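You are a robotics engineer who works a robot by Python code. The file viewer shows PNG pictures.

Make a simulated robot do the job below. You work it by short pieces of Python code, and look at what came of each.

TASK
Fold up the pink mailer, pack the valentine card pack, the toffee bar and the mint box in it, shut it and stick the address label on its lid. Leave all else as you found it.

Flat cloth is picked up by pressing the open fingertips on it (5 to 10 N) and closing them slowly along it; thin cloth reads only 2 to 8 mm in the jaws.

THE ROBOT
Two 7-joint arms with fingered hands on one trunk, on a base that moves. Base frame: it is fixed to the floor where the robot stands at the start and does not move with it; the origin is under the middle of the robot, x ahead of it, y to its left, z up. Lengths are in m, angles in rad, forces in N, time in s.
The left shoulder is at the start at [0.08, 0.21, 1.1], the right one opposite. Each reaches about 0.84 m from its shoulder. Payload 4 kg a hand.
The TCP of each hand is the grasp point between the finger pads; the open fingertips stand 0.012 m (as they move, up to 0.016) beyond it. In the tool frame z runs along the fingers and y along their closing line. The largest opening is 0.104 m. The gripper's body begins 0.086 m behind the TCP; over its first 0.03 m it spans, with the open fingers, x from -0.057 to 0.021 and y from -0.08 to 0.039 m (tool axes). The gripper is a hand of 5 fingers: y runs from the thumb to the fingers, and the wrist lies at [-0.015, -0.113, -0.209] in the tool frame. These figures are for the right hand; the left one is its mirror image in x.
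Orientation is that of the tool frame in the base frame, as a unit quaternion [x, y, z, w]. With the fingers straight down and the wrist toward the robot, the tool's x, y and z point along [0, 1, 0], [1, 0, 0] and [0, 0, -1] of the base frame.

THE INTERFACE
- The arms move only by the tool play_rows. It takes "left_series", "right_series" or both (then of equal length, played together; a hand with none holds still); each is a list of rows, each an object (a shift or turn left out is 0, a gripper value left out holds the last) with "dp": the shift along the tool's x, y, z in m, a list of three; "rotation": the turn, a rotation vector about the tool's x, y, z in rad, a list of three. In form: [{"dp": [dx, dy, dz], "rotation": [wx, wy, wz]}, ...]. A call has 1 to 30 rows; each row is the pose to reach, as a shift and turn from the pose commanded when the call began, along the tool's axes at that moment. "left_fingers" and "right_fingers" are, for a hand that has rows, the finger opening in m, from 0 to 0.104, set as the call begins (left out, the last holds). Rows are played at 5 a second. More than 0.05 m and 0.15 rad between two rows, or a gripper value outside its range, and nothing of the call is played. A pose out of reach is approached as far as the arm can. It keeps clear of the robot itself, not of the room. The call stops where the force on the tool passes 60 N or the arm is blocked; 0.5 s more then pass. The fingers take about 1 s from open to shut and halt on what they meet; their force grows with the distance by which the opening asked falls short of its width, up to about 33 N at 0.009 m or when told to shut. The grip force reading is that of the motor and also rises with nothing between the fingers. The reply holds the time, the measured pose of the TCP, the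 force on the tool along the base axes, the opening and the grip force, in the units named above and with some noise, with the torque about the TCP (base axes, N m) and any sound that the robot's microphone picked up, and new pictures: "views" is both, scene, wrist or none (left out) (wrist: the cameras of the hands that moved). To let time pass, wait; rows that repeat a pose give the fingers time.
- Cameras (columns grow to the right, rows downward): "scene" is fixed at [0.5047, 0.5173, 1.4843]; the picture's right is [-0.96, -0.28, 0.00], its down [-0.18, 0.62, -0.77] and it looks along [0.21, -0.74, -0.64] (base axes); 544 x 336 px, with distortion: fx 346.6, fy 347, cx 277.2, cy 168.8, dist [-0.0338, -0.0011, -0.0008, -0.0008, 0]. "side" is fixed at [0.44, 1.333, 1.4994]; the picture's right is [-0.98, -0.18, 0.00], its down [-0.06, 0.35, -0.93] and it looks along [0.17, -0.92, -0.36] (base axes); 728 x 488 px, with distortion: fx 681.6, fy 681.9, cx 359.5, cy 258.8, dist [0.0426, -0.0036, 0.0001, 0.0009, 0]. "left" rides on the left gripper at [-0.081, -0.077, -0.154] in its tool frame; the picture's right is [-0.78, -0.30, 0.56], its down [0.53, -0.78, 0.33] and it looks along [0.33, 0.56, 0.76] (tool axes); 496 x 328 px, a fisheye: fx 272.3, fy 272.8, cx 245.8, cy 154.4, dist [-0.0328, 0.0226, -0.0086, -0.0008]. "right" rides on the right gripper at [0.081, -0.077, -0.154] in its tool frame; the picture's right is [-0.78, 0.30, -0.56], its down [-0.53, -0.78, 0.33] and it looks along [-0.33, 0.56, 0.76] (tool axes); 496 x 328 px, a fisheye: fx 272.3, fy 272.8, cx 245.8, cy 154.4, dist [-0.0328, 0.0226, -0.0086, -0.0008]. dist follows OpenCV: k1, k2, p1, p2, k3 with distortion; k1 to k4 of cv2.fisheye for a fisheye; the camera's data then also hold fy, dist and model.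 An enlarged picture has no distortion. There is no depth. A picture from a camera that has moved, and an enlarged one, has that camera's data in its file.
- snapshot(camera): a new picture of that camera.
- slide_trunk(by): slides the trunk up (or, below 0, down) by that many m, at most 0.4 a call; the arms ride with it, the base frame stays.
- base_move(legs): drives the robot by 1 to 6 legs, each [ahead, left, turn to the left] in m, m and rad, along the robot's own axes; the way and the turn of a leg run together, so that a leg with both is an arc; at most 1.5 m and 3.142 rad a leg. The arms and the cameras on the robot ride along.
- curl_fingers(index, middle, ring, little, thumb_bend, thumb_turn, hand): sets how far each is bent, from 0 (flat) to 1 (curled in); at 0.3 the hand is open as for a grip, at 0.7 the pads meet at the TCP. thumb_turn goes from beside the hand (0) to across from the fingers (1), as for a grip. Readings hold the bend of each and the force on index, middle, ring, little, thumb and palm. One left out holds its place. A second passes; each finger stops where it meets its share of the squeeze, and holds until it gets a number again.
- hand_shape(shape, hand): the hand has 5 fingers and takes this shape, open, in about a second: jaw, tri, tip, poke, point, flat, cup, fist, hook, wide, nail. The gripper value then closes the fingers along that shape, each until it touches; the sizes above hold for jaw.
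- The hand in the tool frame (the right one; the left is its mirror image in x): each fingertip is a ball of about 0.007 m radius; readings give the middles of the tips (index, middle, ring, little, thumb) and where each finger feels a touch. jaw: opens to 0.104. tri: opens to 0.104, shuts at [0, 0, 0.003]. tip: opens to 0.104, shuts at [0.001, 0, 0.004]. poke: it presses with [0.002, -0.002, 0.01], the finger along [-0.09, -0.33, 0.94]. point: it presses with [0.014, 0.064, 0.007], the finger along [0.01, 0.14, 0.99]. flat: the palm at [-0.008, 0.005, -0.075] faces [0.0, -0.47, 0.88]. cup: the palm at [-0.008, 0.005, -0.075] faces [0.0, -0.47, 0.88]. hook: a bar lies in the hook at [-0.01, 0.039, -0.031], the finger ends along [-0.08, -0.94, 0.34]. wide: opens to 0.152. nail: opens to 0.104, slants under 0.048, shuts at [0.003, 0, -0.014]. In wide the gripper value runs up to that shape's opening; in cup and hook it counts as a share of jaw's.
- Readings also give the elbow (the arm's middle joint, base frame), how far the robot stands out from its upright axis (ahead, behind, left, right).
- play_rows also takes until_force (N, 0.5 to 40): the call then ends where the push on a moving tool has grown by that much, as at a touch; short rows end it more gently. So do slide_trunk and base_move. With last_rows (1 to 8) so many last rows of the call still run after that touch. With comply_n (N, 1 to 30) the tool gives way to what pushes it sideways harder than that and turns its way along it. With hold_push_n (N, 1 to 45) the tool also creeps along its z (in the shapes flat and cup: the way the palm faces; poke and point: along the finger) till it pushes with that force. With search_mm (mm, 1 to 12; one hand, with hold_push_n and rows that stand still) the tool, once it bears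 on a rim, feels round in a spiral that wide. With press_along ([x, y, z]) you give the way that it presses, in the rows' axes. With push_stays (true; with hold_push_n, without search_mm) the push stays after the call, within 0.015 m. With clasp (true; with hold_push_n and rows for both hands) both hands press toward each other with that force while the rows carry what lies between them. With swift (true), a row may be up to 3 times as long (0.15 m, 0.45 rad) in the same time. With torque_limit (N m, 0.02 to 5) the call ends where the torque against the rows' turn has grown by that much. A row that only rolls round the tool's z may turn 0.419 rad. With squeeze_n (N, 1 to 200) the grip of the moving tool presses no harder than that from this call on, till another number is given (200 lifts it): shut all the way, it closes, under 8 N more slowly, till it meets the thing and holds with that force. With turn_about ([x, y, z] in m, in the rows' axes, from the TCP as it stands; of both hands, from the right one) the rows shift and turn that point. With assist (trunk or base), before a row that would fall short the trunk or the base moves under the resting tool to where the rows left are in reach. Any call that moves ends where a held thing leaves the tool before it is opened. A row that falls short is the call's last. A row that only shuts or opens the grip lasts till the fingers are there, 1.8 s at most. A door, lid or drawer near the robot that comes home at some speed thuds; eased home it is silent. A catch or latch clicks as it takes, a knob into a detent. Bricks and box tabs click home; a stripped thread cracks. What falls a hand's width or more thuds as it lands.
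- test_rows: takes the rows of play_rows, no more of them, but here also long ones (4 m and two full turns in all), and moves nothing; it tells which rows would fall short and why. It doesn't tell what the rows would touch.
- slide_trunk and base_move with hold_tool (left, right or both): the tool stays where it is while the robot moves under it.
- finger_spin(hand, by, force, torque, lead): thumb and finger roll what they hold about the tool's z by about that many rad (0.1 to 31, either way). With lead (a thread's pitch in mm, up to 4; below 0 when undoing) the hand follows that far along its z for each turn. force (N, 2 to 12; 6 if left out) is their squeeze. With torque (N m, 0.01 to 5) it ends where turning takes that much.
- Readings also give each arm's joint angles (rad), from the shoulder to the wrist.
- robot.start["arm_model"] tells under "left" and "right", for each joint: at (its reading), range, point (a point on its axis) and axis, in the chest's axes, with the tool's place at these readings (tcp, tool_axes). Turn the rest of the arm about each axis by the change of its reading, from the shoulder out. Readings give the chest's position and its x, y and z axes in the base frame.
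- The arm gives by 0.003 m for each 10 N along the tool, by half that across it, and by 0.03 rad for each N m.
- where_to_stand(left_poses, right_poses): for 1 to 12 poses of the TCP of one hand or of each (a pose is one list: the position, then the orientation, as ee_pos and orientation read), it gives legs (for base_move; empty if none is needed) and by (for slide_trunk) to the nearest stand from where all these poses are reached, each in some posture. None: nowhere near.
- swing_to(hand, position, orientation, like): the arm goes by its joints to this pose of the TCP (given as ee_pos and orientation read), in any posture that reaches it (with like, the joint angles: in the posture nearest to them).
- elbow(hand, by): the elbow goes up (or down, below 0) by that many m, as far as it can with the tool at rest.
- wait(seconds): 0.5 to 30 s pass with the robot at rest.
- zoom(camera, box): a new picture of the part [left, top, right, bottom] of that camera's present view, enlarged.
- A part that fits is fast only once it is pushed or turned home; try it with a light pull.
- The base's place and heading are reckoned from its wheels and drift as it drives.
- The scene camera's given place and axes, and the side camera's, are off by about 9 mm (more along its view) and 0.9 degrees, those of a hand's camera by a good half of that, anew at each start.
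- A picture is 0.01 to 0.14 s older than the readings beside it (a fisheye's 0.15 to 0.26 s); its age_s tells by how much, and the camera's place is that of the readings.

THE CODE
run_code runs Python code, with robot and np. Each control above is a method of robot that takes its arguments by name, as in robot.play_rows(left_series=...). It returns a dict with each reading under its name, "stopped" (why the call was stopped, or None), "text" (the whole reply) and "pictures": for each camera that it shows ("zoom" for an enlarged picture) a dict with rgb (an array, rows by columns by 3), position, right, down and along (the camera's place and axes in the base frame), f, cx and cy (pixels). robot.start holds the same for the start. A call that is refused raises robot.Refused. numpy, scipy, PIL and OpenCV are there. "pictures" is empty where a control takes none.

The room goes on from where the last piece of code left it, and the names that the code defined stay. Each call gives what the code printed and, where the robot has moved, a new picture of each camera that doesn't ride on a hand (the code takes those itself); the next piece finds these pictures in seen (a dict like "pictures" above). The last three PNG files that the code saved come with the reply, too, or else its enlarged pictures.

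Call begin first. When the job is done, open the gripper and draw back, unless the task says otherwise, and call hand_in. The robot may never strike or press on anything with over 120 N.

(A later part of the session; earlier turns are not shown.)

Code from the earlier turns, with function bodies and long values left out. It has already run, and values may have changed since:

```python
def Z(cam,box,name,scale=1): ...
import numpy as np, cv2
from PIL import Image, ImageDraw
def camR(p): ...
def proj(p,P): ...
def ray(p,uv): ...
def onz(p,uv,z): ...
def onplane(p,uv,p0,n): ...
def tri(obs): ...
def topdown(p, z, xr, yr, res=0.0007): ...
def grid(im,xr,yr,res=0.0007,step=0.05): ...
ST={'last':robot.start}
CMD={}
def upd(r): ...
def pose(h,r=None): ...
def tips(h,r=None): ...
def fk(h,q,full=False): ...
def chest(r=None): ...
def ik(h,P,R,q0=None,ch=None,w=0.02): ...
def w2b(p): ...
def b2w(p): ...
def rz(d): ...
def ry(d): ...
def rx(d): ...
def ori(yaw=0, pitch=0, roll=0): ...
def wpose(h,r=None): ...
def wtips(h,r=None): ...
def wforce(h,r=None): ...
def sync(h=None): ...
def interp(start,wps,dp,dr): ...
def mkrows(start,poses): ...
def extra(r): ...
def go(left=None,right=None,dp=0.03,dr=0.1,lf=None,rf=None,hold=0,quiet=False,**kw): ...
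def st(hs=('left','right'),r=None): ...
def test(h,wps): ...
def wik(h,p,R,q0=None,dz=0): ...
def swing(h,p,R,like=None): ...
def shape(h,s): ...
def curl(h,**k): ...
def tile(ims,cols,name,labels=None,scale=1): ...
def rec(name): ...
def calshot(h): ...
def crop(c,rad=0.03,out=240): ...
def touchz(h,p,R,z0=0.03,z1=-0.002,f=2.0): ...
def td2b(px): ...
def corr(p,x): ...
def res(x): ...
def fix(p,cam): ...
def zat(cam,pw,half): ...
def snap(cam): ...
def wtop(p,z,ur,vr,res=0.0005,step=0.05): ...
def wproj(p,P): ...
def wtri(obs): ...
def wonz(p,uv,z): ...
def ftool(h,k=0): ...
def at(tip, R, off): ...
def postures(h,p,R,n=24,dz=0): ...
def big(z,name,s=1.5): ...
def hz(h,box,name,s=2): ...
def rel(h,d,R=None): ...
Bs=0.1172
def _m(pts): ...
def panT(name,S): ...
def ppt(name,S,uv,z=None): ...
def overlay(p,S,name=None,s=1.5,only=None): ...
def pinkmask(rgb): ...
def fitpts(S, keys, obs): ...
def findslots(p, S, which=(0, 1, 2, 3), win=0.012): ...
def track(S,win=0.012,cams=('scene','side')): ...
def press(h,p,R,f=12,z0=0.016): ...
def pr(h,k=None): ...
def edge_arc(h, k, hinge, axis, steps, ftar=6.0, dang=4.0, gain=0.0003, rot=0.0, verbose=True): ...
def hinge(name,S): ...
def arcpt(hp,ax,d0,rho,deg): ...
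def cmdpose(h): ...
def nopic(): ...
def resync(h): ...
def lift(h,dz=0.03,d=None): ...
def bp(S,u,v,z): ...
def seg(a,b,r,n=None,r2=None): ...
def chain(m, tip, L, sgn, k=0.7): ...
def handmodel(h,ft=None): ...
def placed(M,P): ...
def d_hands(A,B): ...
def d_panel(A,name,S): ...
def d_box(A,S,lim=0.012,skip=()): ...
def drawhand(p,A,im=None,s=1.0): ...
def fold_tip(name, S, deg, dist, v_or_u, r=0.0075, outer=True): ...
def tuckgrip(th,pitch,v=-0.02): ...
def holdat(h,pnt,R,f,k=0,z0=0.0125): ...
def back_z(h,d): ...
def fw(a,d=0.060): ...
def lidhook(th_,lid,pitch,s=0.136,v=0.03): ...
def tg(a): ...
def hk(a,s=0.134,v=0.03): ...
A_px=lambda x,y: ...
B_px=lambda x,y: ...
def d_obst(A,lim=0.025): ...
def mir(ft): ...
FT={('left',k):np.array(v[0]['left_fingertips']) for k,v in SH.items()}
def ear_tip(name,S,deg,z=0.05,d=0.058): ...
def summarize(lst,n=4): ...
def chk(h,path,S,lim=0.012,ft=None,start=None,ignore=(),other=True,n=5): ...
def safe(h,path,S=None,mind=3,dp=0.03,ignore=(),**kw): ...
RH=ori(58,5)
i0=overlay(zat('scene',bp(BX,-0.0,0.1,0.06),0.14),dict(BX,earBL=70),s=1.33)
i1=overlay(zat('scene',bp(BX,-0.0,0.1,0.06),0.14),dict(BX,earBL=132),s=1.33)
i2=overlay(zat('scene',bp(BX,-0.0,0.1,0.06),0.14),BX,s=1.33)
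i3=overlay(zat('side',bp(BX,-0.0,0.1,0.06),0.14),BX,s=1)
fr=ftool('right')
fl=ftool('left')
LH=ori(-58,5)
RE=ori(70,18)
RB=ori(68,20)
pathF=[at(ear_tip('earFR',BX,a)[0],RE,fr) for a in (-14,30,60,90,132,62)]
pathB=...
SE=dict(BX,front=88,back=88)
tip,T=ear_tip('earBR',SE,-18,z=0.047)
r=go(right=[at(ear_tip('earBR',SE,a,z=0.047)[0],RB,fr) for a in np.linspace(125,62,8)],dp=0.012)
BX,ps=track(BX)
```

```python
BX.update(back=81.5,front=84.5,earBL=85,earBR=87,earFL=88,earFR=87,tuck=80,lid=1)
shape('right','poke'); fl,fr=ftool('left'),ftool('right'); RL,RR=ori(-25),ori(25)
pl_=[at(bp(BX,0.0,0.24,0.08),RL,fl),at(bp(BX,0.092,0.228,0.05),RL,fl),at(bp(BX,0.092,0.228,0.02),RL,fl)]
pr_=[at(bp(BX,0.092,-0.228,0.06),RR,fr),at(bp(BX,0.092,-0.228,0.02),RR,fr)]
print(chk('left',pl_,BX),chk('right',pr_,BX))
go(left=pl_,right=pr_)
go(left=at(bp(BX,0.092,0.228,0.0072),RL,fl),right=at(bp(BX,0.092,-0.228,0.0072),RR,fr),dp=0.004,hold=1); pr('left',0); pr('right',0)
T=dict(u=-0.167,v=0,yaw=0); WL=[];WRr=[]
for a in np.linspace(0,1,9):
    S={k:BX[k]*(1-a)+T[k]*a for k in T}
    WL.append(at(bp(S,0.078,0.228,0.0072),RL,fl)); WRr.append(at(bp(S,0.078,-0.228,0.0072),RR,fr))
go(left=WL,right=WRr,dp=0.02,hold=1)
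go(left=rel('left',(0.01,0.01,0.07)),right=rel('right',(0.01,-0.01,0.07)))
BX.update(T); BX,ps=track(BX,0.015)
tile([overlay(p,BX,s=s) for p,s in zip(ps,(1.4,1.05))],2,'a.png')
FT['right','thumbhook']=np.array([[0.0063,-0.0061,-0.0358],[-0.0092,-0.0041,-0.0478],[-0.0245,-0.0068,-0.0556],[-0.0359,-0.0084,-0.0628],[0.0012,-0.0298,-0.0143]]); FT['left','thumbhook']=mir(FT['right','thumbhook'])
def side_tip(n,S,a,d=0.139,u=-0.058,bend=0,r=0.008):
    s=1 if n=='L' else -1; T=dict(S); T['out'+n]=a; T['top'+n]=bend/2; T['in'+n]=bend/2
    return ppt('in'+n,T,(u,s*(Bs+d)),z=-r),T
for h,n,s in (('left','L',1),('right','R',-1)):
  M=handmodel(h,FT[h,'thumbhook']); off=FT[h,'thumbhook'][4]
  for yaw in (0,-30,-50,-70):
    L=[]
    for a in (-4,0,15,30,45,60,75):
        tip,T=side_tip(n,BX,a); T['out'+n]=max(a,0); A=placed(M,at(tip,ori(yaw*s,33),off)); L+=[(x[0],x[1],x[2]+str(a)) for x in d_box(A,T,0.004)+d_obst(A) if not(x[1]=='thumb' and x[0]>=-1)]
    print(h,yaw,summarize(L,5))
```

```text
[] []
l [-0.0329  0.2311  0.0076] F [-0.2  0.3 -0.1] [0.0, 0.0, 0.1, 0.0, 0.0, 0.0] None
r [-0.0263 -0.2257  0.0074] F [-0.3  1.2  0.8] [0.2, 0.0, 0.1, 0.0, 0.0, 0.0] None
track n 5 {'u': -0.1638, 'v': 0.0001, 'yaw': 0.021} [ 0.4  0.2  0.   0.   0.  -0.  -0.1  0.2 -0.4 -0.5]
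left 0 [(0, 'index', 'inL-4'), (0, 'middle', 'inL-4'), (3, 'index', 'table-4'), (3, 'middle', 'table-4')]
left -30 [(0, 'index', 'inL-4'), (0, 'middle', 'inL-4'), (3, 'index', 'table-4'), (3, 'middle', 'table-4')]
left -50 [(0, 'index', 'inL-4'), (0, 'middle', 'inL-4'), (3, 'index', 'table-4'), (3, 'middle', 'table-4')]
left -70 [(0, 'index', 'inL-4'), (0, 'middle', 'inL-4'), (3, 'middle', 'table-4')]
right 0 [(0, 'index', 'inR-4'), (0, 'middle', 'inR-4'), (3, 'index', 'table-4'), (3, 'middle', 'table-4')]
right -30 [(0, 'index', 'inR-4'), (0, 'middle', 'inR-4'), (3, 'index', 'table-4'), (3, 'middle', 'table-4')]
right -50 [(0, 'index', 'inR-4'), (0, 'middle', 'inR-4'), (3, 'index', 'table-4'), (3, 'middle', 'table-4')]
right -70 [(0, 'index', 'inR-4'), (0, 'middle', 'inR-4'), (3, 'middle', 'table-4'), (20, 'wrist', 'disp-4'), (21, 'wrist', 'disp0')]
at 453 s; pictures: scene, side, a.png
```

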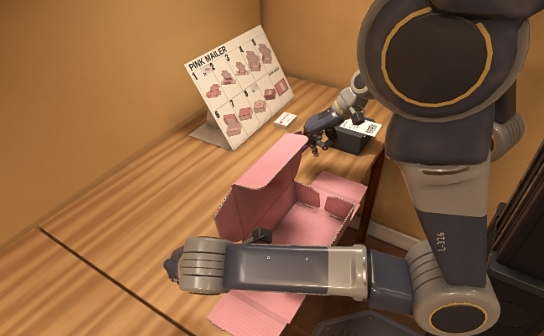

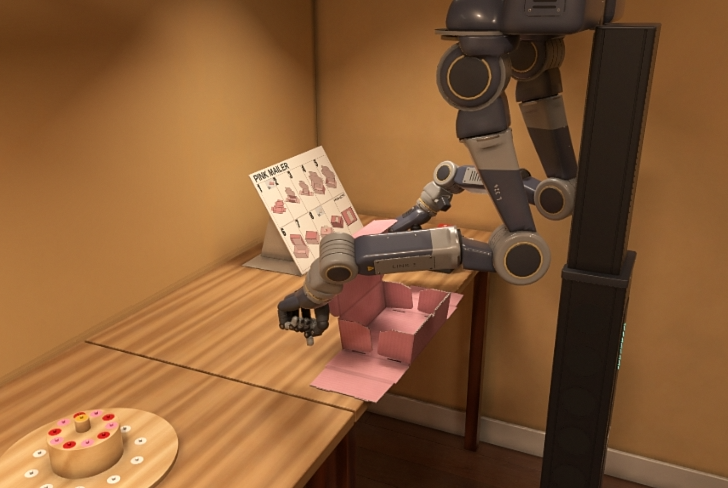

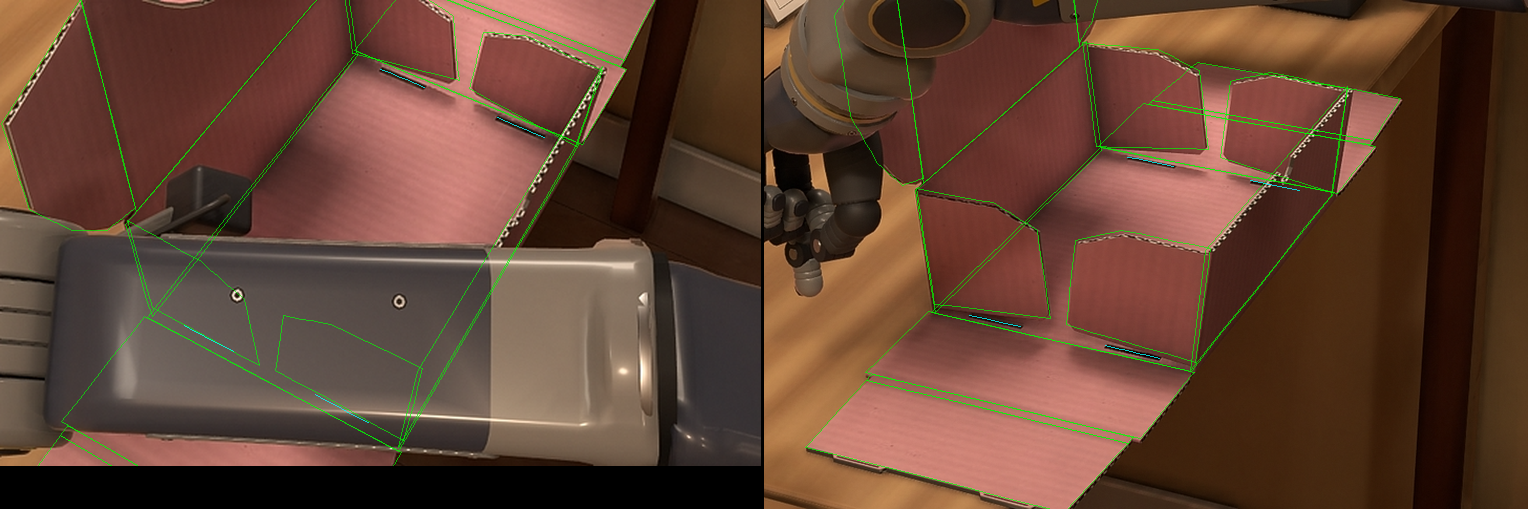

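```python
RH=ori(58,5)
safe('right',[at(bp(BX,-0.03,-0.2,0.12),RH,fr),at(bp(BX,-0.03,-0.1,0.11),RH,fr),at(bp(BX,-0.01,-0.045,0.09),RH,fr),at(bp(BX,-0.003,-0.045,0.03),RH,fr)])
holdat('right',bp(BX,-0.003,-0.045,0),RH,14)
RT=ori(-45,35)
safe('left',((-0.22,0.3,0.08),RT))
def thumbhook(h):
    shape(h,'nail'); go(**{h:CMD[h]},hold=3,squeeze_n=200,**{h[0]+'f':0.045}); curl(h,index=0.95); return ftool(h,4)
th=thumbhook('left'); print(th)
tip,T=side_tip('L',BX,-3.2,u=-0.061); P=at(tip,RT,th); d=np.array([-0.025,0.025,0])
print(chk('left',[(P[0]+d+[0,0,0.04],RT),(P[0]+d,RT),P],BX)); print(test('left',[(P[0]+d+[0,0,0.04],RT),(P[0]+d,RT),P]+[at(side_tip('L',BX,a,u=-0.058)[0],RT,th) for a in (20,50,80)]).split('\n')[0])
go(left=[(P[0]+d+[0,0,0.04],RT),(P[0]+d,RT)],dp=0.02); go(left=P,dp=0.008,hold=1); pr('left',4)
r=go(left=[at(side_tip('L',BX,a,d=0.136,u=-0.061 if a<8 else -0.055,bend=min(10,max(a,0)*0.5))[0],RT,th) for a in np.arange(0,31,3)],dp=0.012,hold=2); pr('left',4); print(r.get('left_mean force'))
tile([overlay(zat(c,bp(BX,0,0.15,0.05),0.17),dict(BX,outL=30,topL=5,inL=5),s=s) for c,s in (('side',1),('scene',1.33))],2,'a.png')
```

```text
r [-0.1677 -0.0438  0.0091] F [-1.5  0.  14.9] [13.7, 0.0, 0.0, 0.0, 0.1, 0.1] [0.0044, 0.0015, 0.0094]
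[-0.0014 -0.0314 -0.0148]
[(4, 'index', 'inL'), (4, 'middle', 'inL'), (6, 'index', 'table'), (6, 'middle', 'table'), (8, 'thumb', 'inL')]
every row is in reach
l [-0.224   0.2561 -0.0155] F [ 0.2 -0.  -0.7] [0.0, 0.0, 0.0, 0.0, 0.1, 0.1] None
l [-0.2184  0.2347  0.0719] F [-0.2  0.8 -1.3] [0.0, 0.0, 0.0, 0.1, 1.0, 0.0] [-0.0034, -0.0251, -0.0175]
[0.25, 0.35, -0.93]
at 474 s; pictures: scene, side, a.png
```

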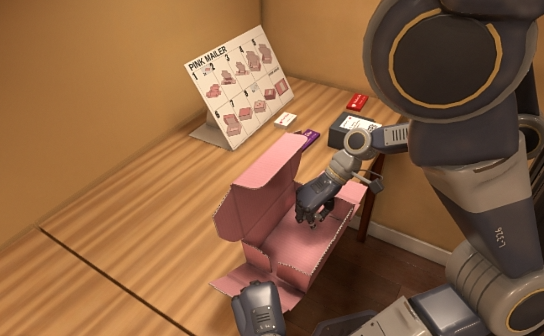

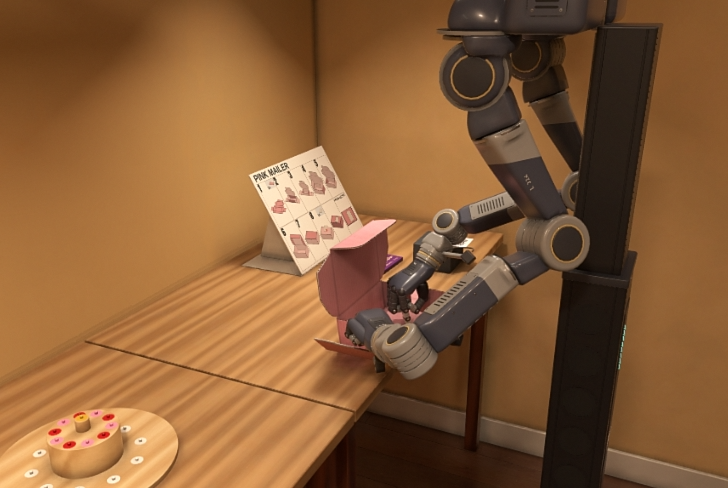

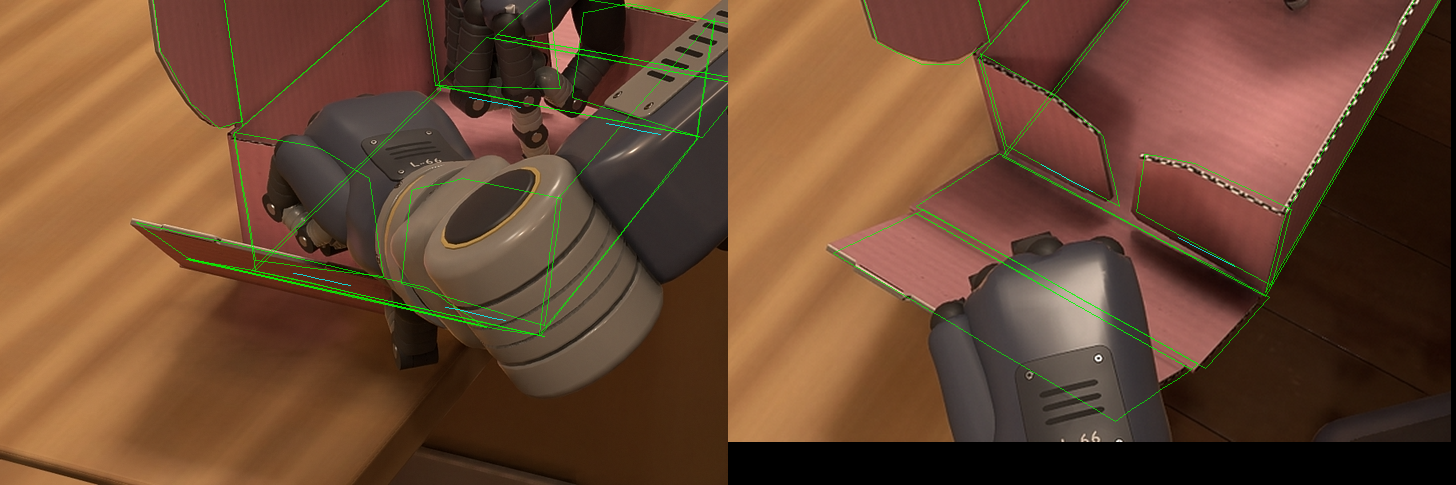

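```python
def st_(a): return at(side_tip('L',BX,a,d=0.136,u=-0.05,bend=6)[0],RT,th)
print(chk('left',st_(80),dict(BX,outL=80,topL=3,inL=3),start=st_(79)))
r=go(left=[st_(a) for a in np.arange(34,81,3.8)],dp=0.012,hold=1); pr('left',4)
r=go(left=[st_(a) for a in np.arange(75,29,-4.5)],dp=0.015); pr('left',4)
go(left=[rel('left',(-0.01,0.035,0.0)),rel('left',(-0.0,0.06,0.04))])
BX['outL']=43
tile([overlay(zat(c,bp(BX,0,0.15,0.05),0.17),BX,s=s) for c,s in (('side',1),('scene',1.33))],2,'a.png')
# jaw fingertip table
shape('left','jaw'); JT={}
for w in (0.1,0.08,0.06,0.04,0.02,0.01):
    r=go(left=CMD['left'],lf=w,hold=3); JT[w]=np.array(r['left_fingertips']); print(w,r['left_fingertips'])
go(left=CMD['left'],lf=0.075,hold=2)
```

```text
[(0, 'thumb', 'inL'), (7, 'middle', 'inL'), (11, 'index', 'inL')]
l [-0.214   0.1453  0.1347] F [-1.2  1.1 -0.2] [0.0, 0.0, 0.0, 0.0, 0.8, 0.1] [-0.0071, -0.0258, -0.0074]
l [-0.215   0.2375  0.066 ] F [ 0.2 -0.   0.4] [0.0, 0.0, 0.0, 0.1, 0.1, 0.1] None
0.1 [[-0.0061, 0.0538, 0.0039], [0.0106, 0.0565, 0.0034], [0.0283, 0.0584, 0.0011], [0.0428, 0.0562, -0.0178], [-0.0004, -0.0573, 0.0018]]
0.08 [[-0.0057, 0.047, 0.0037], [0.0113, 0.0475, 0.0039], [0.028, 0.0481, 0.0011], [0.0437, 0.0489, -0.0144], [0.0, -0.0479, 0.0038]]
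0.06 [[-0.0057, 0.0375, 0.0035], [0.0106, 0.0375, 0.0042], [0.0281, 0.0381, 0.0004], [0.0422, 0.0395, -0.0129], [-0.0003, -0.0379, 0.0032]]
0.04 [[-0.0055, 0.0267, 0.0037], [0.0113, 0.0282, 0.004], [0.0281, 0.0283, 0.0004], [0.0422, 0.0305, -0.0127], [-0.0005, -0.0265, 0.003]]
0.02 [[-0.0061, 0.0168, 0.0045], [0.0108, 0.0177, 0.0042], [0.0281, 0.0179, 0.0006], [0.0432, 0.0192, -0.0127], [-0.0001, -0.0174, 0.0029]]
0.01 [[-0.006, 0.0125, 0.004], [0.0114, 0.0123, 0.0041], [0.0278, 0.0128, 0.0007], [0.0429, 0.016, -0.0127], [0.0003, -0.0129, 0.0025]]
at 493 s; pictures: scene, side, a.png
```

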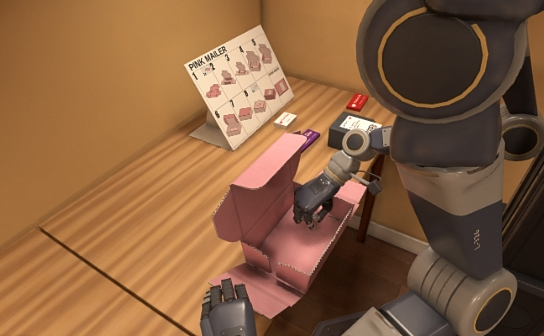

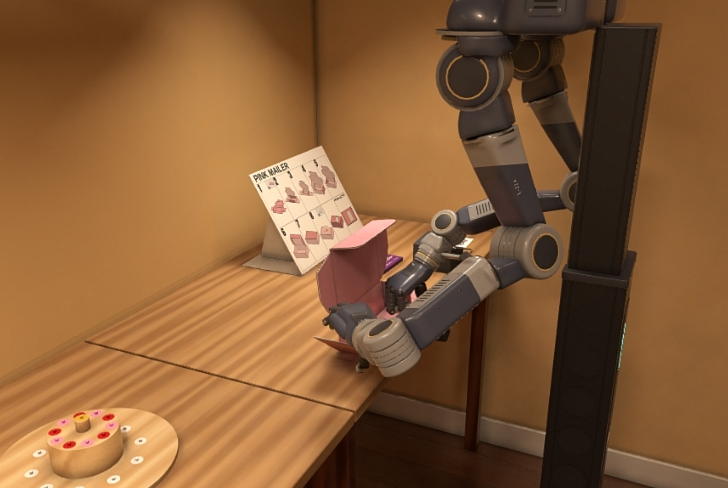

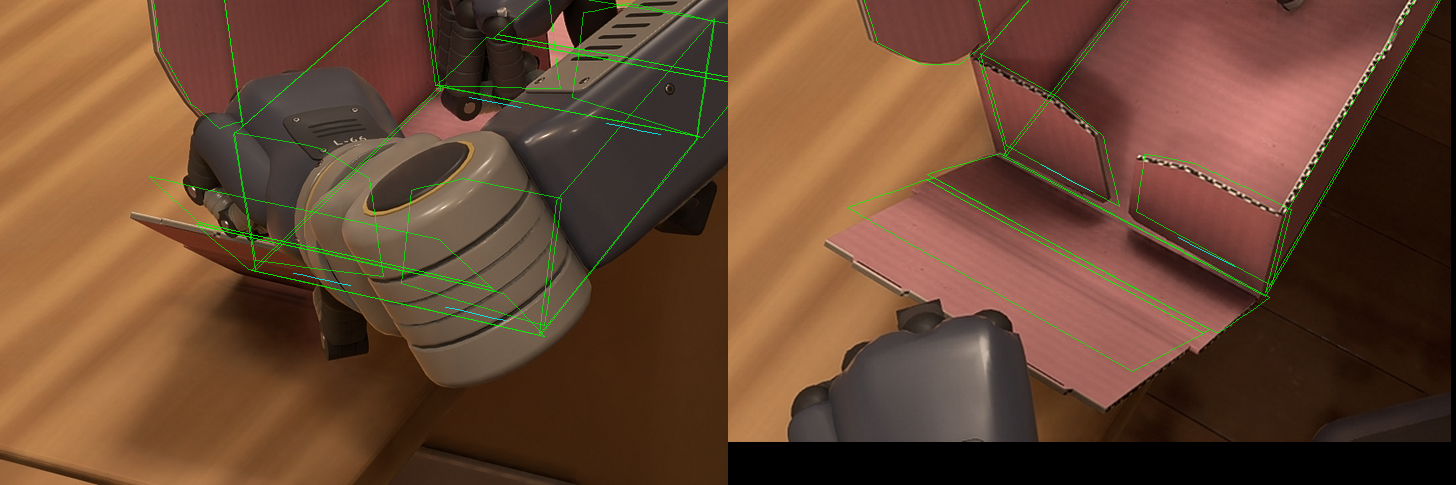

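```python
BX['outL']=35
lib9=r'''
def jawtips(h,w):
    t=np.array([[0.006,w/2+0.0072,0.004],[-0.011,w/2+0.0077,0.004],[-0.028,w/2+0.008,0.0006],[-0.0425,w/2+0.0095,-0.013],[0,-w/2-0.0076,0.003]])
    return t if h=='right' else mir(t)
def wz(S,s,w,z,u=-0.012): return bp(S,u,s*(Bs-w),z)
def fingerF(psi,d): 
    p=np.radians(psi); return np.array([0.0062,0.0747])+d*np.array([np.cos(p),-np.sin(p)])+0.0085*np.array([np.sin(p),np.cos(p)])
def jawpose(S,s,F,pitch,op):
    R=ori(S['yaw']-90*s,pitch); return at(wz(S,s,F[0],F[1]),R,np.array([0,op/2+0.0074,0.004]))
def stageA(S,s,a,op=0.04):
    p=np.radians(a); d=0.137; F=np.array([-d*np.cos(p),0.00125+d*np.sin(p)])+0.0085*np.array([-np.sin(p),-np.cos(p)])
    return jawpose(S,s,F,np.interp(a,[25,90],[42,35]),op)
def stageB(S,s,psi,op=0.064):
    return jawpose(S,s,fingerF(psi,0.056)-np.array([0.0062,0])*np.interp(psi,[-90,-30],[1,0]),np.interp(psi,[-90,0],[35,25]),op)
def stageC(S,s,psi):
    F=fingerF(psi,np.interp(psi,[0,45,90],[0.056,0.052,0.042])); T=np.array([-0.007,np.interp(psi,[0,45,90],[0.05,0.047,0.034])])
    D=F-T; op=np.linalg.norm(D)-0.015; pitch=np.degrees(np.arctan2(D[1],D[0]))
    return jawpose(S,s,F,pitch,op),op,pitch
def sideS(S,n,a,psi=-90):
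    b=psi+90; return dict(S,**{'out'+n:a,'top'+n:b/2,'in'+n:b/2})
'''
open('lib9.py','w').write(lib9); exec(lib9)
AH=placed(handmodel('right'),wpose('right'))
for a in (28,60,90):
    A=placed(handmodel('left',jawtips('left',0.04)),stageA(BX,1,a)); print('A',a,d_box(A,sideS(BX,'L',max(a,35)),0.01),d_hands(A,AH))
for psi in (-60,-30,0):
    A=placed(handmodel('left',jawtips('left',0.064)),stageB(BX,1,psi)); print('B',psi,d_box(A,sideS(BX,'L',90,psi),0.008),d_hands(A,AH))
for psi in (0,20,40,60,75,90):
    P,op,pit=stageC(BX,1,psi); A=placed(handmodel('left',jawtips('left',op)),P); print('C',psi,round(op,3),round(pit),d_box(A,sideS(BX,'L',90,psi),0.004),d_hands(A,AH))
P=stageA(BX,1,26); pre=[(P[0]+[0,0.05,0.04],P[1]),(P[0]+[0,0.03,0.005],P[1]),P]
print(test('left',pre+[stageA(BX,1,60),stageA(BX,1,90),stageB(BX,1,-45),stageB(BX,1,0)]+[stageC(BX,1,p)[0] for p in (30,60,90)]).split('\n')[0])
```

```text
A 28 [(-4, 'middle', 'inL'), (-3, 'ring', 'inL'), (-1, 'index', 'inL'), (5, 'little', 'inL')] (240, np.str_('middle'), np.str_('index'))
A 60 [(-8, 'middle', 'inL'), (-7, 'ring', 'inL'), (-6, 'index', 'inL'), (1, 'little', 'inL')] (195, np.str_('middle'), np.str_('index'))
A 90 [(-2, 'middle', 'inL'), (0, 'index', 'inL'), (0, 'ring', 'inL'), (8, 'little', 'inL')] (136, np.str_('middle'), np.str_('index'))
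B -60 [(-5, 'middle', 'inL'), (-4, 'index', 'inL'), (-2, 'ring', 'inL')] (102, np.str_('middle'), np.str_('index'))
B -30 [(-6, 'index', 'inL'), (-6, 'middle', 'inL'), (-3, 'ring', 'inL')] (71, np.str_('middle'), np.str_('index'))
B 0 [(-5, 'index', 'inL'), (-5, 'middle', 'inL'), (-1, 'ring', 'inL'), (1, 'thumb', 'outL'), (2, 'thumb', 'earFL')] (54, np.str_('middle'), np.str_('index'))
C 0 0.062 26 [(-5, 'index', 'inL'), (-5, 'middle', 'inL'), (-2, 'thumb', 'outL'), (-1, 'ring', 'inL'), (0, 'thumb', 'earFL')] (54, np.str_('middle'), np.str_('index'))
C 20 0.054 13 [(-3, 'index', 'inL'), (-3, 'middle', 'inL'), (-2, 'thumb', 'outL'), (-1, 'thumb', 'earFL'), (0, 'ring', 'inL')] (48, np.str_('middle'), np.str_('index'))
C 40 0.044 0 [(-2, 'index', 'inL'), (-2, 'middle', 'inL'), (-2, 'thumb', 'outL'), (-1, 'thumb', 'earFL'), (1, 'ring', 'inL'), (2, 'thumb', 'topL')] (46, np.str_('middle'), np.str_('index'))
C 60 0.03 -7 [(-2, 'thumb', 'outL'), (-1, 'index', 'inL'), (-1, 'middle', 'inL'), (-1, 'thumb', 'earFL'), (0, 'thumb', 'topL'), (1, 'ring', 'inL')] (53, np.str_('ring'), np.str_('index'))
C 75 0.019 -9 [(-2, 'thumb', 'outL'), (-1, 'index', 'inL'), (-1, 'thumb', 'earFL'), (0, 'middle', 'inL'), (1, 'ring', 'inL'), (1, 'thumb', 'topL')] (62, np.str_('middle'), np.str_('index'))
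C 90 0.007 -3 [(-2, 'thumb', 'outL'), (-1, 'index', 'inL'), (-1, 'thumb', 'earFL'), (0, 'middle', 'inL'), (0, 'ring', 'inL'), (3, 'little', 'inL'), (4, 'index', 'earFL')] (74, np.str_('middle'), np.str_('index'))
left hand would fall short: row 2, 3 (row 2: joint 1 at its end (1 is at the shoulder); short by 0.038 m and 0.0 rad; another posture of the arm reaches the last pose; with assist the robot looks for a place from which the rows are in reach)
at 493 s; pictures: scene, side
```

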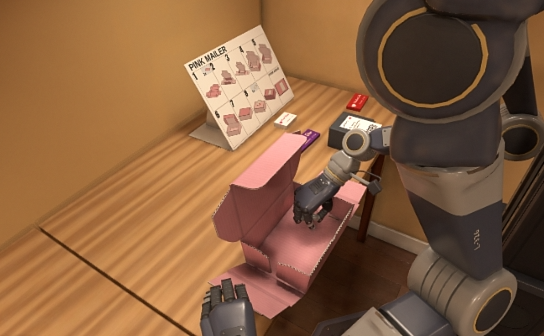

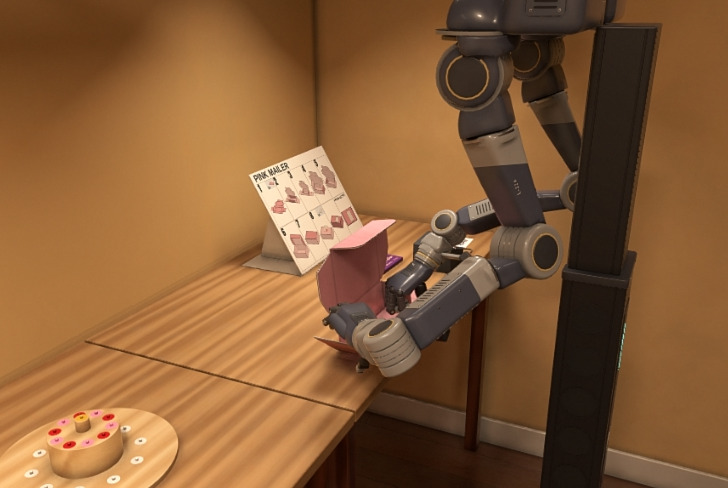

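```python
SEED={'left':np.array([0.7,0.3,0.3,0.9,0.7,-1.75,-2.2]),'right':np.array([-0.7,0.3,-0.3,0.9,-0.7,-1.75,2.2])}
Pw=(P[0]+[0,0.06,0.08],P[1])
go(left=((-0.19,0.37,0.15),ori(-55,35)),lf=0.04)
q,e1,e2=wik('left',*Pw,q0=SEED['left']); print(q,e1,ST['last']['left_joint angles'])
swing('left',*Pw,like=q); st('left')
t=test('left',pre+[stageA(BX,1,60),stageA(BX,1,90),stageB(BX,1,-45),stageB(BX,1,0)]+[stageC(BX,1,p)[0] for p in (30,60,90)]).split('\n')[0]; print(t)
```

```text
[ 1.4634  0.6975 -1.3817  0.6085  1.821  -2.0071 -2.3778] 8.233388479567317e-05 [-0.962, -0.545, 1.738, 1.107, 1.712, -1.817, -1.993]
left t 500.8 p [-0.1756  0.3284  0.1189] err [0.3 1.2 0.6] rerr [-0.001  0.001  0.   ] F [-0.1 -0.  -0.4] w 0.0387 ff [0.0, 0.0, 0.0, 0.0, 0.1, 0.0] q [1.456, 0.703, -1.382, 0.59, 1.827, -2.012, -2.389]
every row is in reach
at 501 s; pictures: scene, side
```

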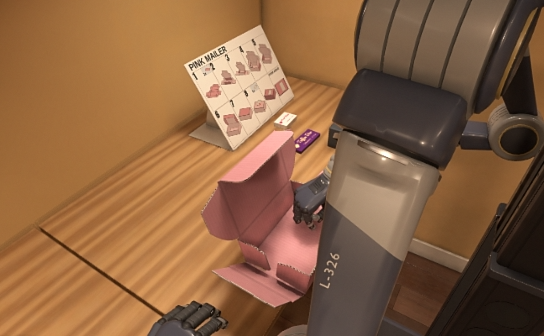

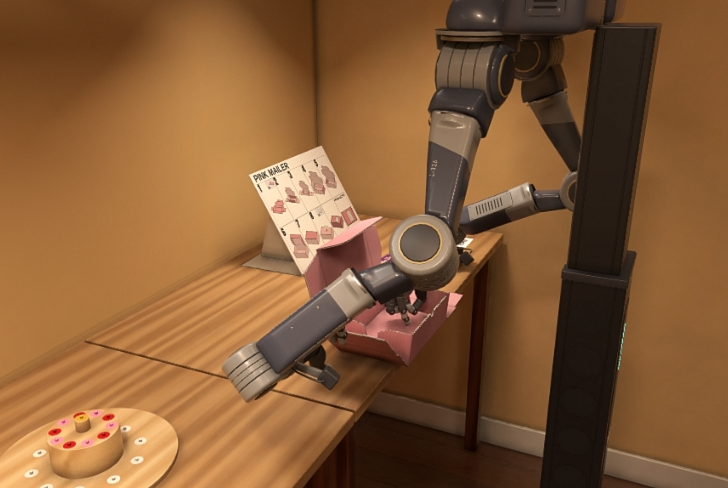

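```python
st()
z=zat('scene',bp(BX,0.02,0.03,0.08),0.22); overlay(z,BX,'a.png',s=2.2)
z2=zat('side',bp(BX,0.0,0.03,0.08),0.22); overlay(z2,BX,'b.png',s=1.5)
```

```text
left t 500.8 p [-0.1756  0.3284  0.1189] err [0.3 1.2 0.6] rerr [-0.001  0.001  0.   ] F [-0.1 -0.  -0.4] w 0.0387 ff [0.0, 0.0, 0.0, 0.0, 0.1, 0.0] q [1.456, 0.703, -1.382, 0.59, 1.827, -2.012, -2.389]
right t 500.8 p [-0.1626 -0.0431  0.0105] err [ 2.4  2.  -1.2] rerr [-0.    -0.002 -0.002] F [ 0.3  2.9 16.2] w 0.0 ff [15.0, 0.0, 0.0, 0.1, 0.0, 0.0] q [0.134, -0.387, -0.264, 1.497, 0.712, -0.771, -1.36]
    right_touch [[0.0065, -0.0069, 0.007], None, None, None, None]
at 501 s; pictures: a.png, b.png
```

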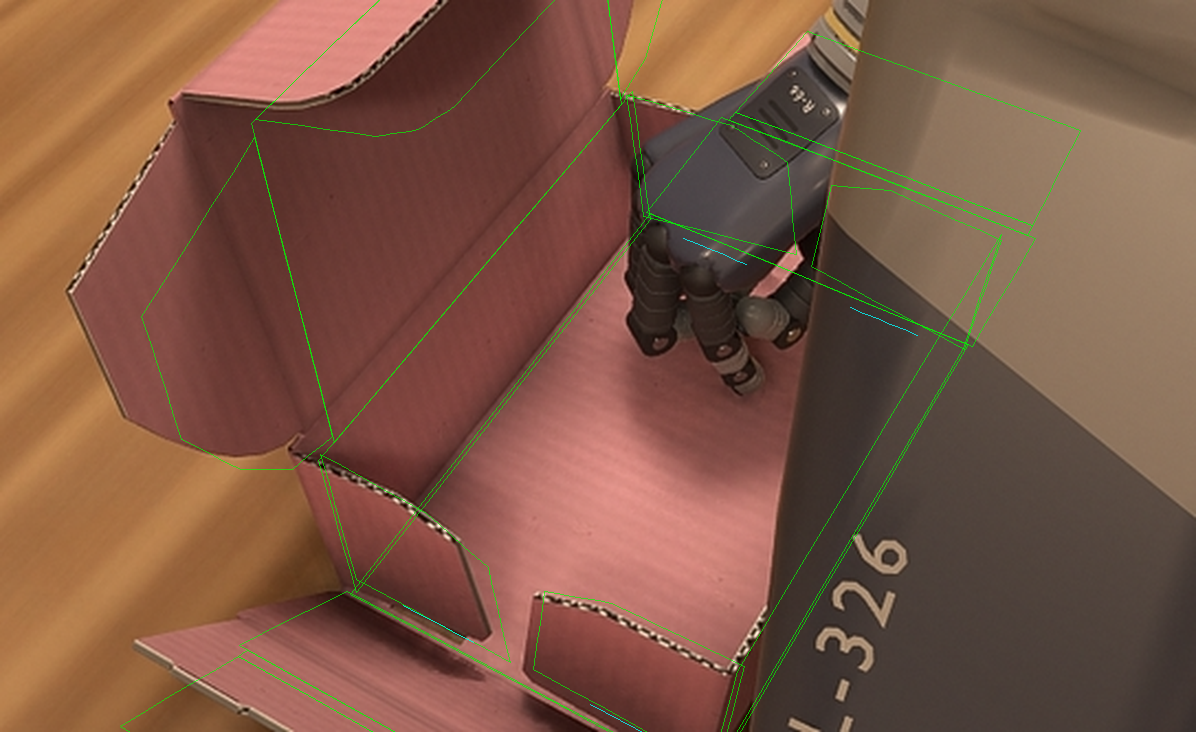

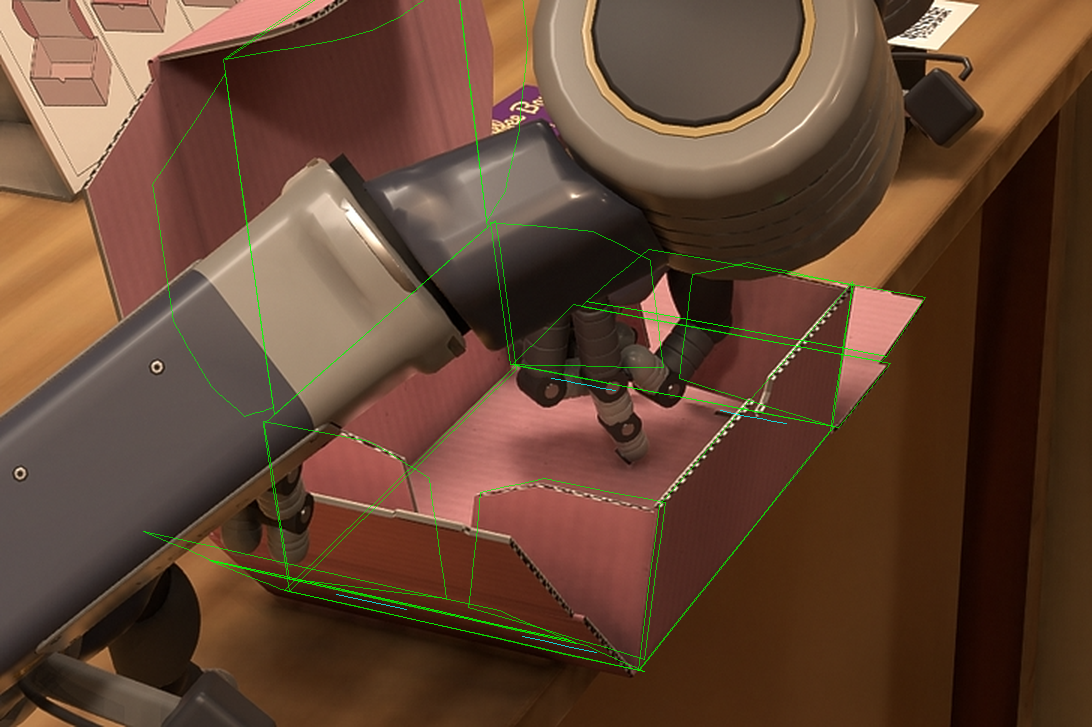

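```python
BX.update(back=73.5,outL=45,front=84,earBL=83,earFL=85)
BX,ps=track(BX,0.008)
P=stageA(BX,1,36); pre=[(P[0]+[0,0.04,0.03],P[1]),(P[0]+[0,0.025,0.005],P[1]),P]
print(chk('left',pre,BX))
go(left=pre,dp=0.015); pr('left',1)
r=go(left=[stageA(BX,1,a) for a in np.arange(40,86,4.5)],dp=0.015,hold=1); pr('left',1)
r=go(left=[stageB(BX,1,p) for p in (-90,-82,-74)],dp=0.015,hold=2,lf=0.064); pr('left',1)
tile([overlay(zat(c,bp(BX,0,0.1,0.08),0.15),sideS(BX,'L',90,-74),s=s) for c,s in (('side',1),('scene',1.33))]+[Image.fromarray(snap('left')['rgb']).resize((728,481)),Image.fromarray(snap('right')['rgb']).resize((728,481))],2,'a.png')
```

```text
track: too few 0
[(5, 'middle', 'inL'), (6, 'ring', 'inL'), (9, 'index', 'inL'), (11, 'little', 'inL')]
l [-0.1653  0.2353  0.0741] F [-0.1  0.1  0. ] [0.0, 0.0, 0.1, 0.1, 0.1, 0.1] None
l [-0.1657  0.1387  0.1354] F [-0.4  0.1  0. ] [0.0, 0.5, 0.1, 0.0, 0.0, 0.0] [0.011, 0.0455, 0.0002]
l [-0.1653  0.1093  0.1293] F [0.5 2.  1.9] [1.6, 0.0, 0.0, 0.0, 0.0, 0.1] None
at 508 s; pictures: scene, side, a.png
```

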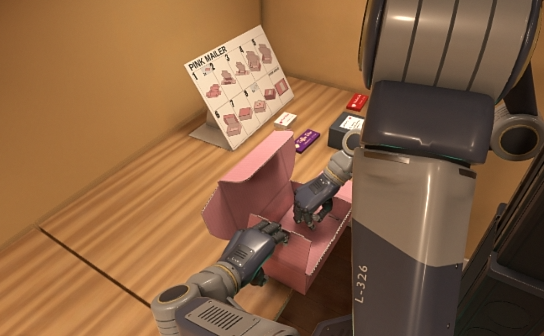

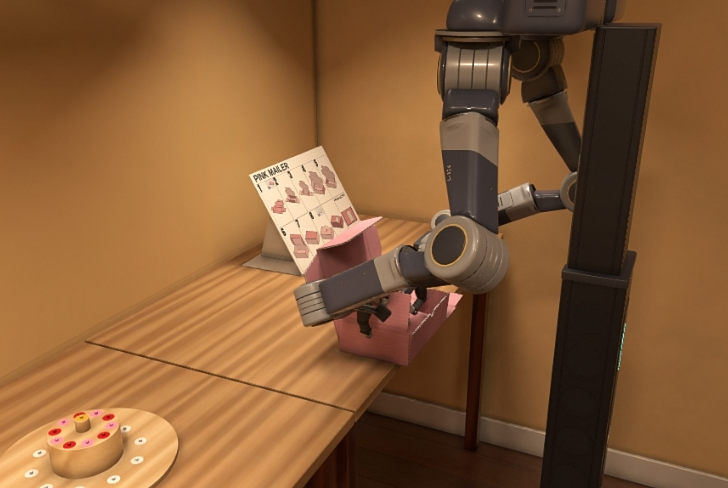

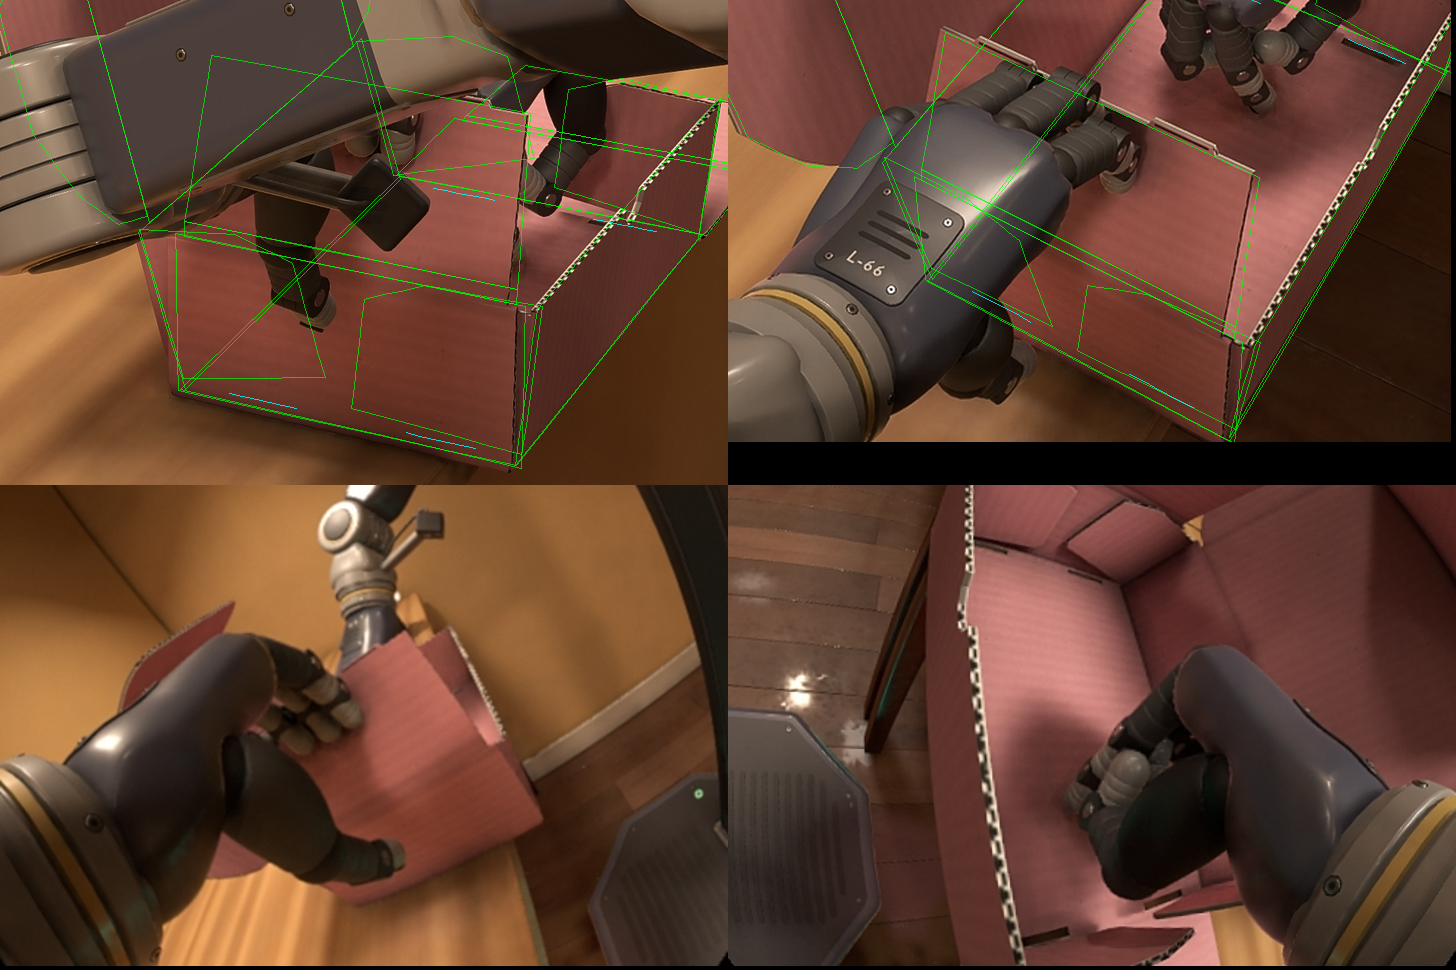

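```python
def rz_(box=(130,0,400,150)): return Image.fromarray(robot.zoom(camera='right',box=list(box))['pictures']['zoom']['rgb']).resize((728,404))
r=go(left=[stageB(BX,1,p) for p in np.arange(-67,-31,7)],dp=0.015,hold=2); pr('left'); print(r.get('left_mean force'))
i1=robot.zoom(camera='right',box=[140,0,350,139])['pictures']['zoom']['rgb']
r=go(left=[stageB(BX,1,p) for p in np.arange(-24,1,6)],dp=0.015,hold=2); pr('left'); print(r.get('left_mean force'))
i2=robot.zoom(camera='right',box=[140,0,350,139])['pictures']['zoom']['rgb']
tile([overlay(zat(c,bp(BX,0,0.1,0.06),0.15),sideS(BX,'L',90,0),s=s) for c,s in (('side',1),('scene',1.33))]+[Image.fromarray(i).resize((728,481)) for i in (i1,i2)],2,'a.png')
```

```text
l [-0.1756  0.105   0.0955] F [1.2 1.8 1.5] [0.1, 2.2, 0.1, 0.0, 0.0, 0.0] [None, [0.0081, 0.0381, 0.0123], None, None, None]
[0.64, 0.97, 1.82]
l [-0.1753  0.0925  0.0702] F [0.  1.  2.2] [0.1, 2.8, 0.0, 0.0, 0.5, 0.0] [None, [0.0114, 0.0408, 0.0119], None, None, [0.0001, -0.0334, 0.0058]]
[1.19, 0.7, 3.1]
at 512 s; pictures: scene, side, a.png
```

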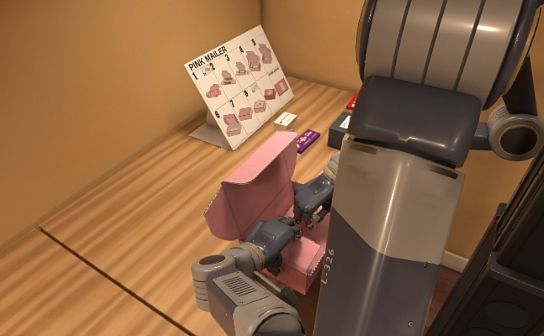

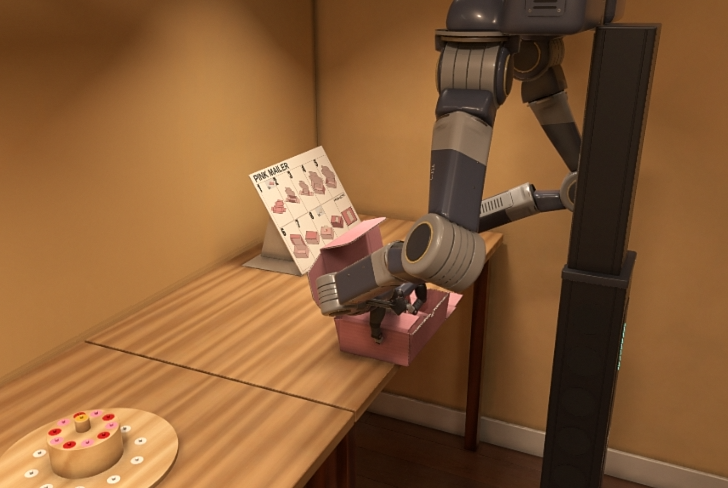

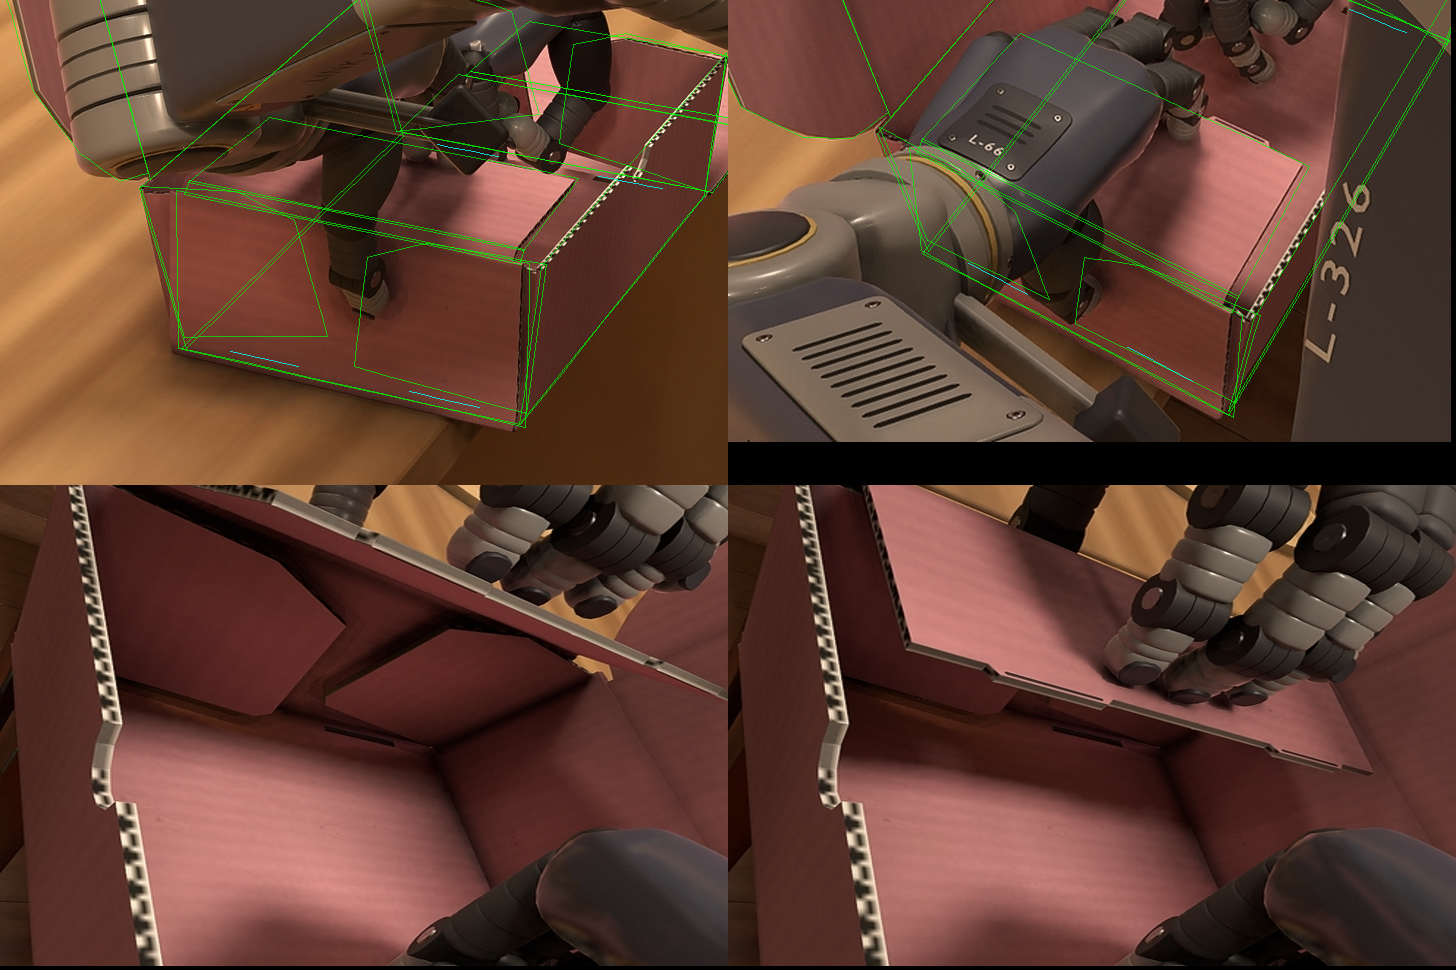

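```python
def runC(h,s,psis):
    for p in psis:
        P,op,pit=stageC(BX,s,p)
        r=go(**{h:P,h[0]+'f':op},dp=0.005,dr=0.06,hold=1,squeeze_n=14)
        print(p,round(op,3),r[h+'_width'],np.round(wforce(h),1),r[h+'_finger forces'])
        if r['stopped']: return False
    return True
runC('left',1,(10,20,30))
i1=robot.zoom(camera='right',box=[140,0,350,139])['pictures']['zoom']['rgb']
runC('left',1,(40,48,56))
i2=robot.zoom(camera='right',box=[140,0,350,139])['pictures']['zoom']['rgb']
tile([overlay(zat(c,bp(BX,0,0.1,0.06),0.15),sideS(BX,'L',90,56),s=s) for c,s in (('side',1),('scene',1.33))]+[Image.fromarray(i).resize((728,481)) for i in (i1,i2)],2,'a.png')
```

```text
10 0.058 0.0601 [0.4 2.4 4.2] [1.6, 1.5, 0.0, 0.1, 4.2, 0.0]
20 0.054 0.0566 [-1.2  3.2  6.3] [2.1, 2.5, 0.1, 0.1, 4.0, 0.0]
30 0.049 0.0549 [-1.2  1.5  9.4] [5.5, 3.9, 0.0, 0.0, 2.7, 0.0]
40 0.044 0.0545 [ 0.   0.6 18.5] [9.8, 9.0, 1.3, 0.0, 6.5, 0.0]
  ! off target left [ 0.0005 -0.0073  0.0113] 0.05588823270584352
48 0.039 0.0525 [ 1.1  0.6 23.6] [16.2, 10.1, 5.1, 0.0, 12.3, 0.1]
  ! off target left [ 0.0004 -0.0101  0.014 ] 0.04827790323490151
56 0.033 0.0522 [ 2.1 -4.3 52.9] [39.7, 12.1, 8.9, 0.0, 13.5, 0.0]
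at 518 s; pictures: scene, side, a.png
```

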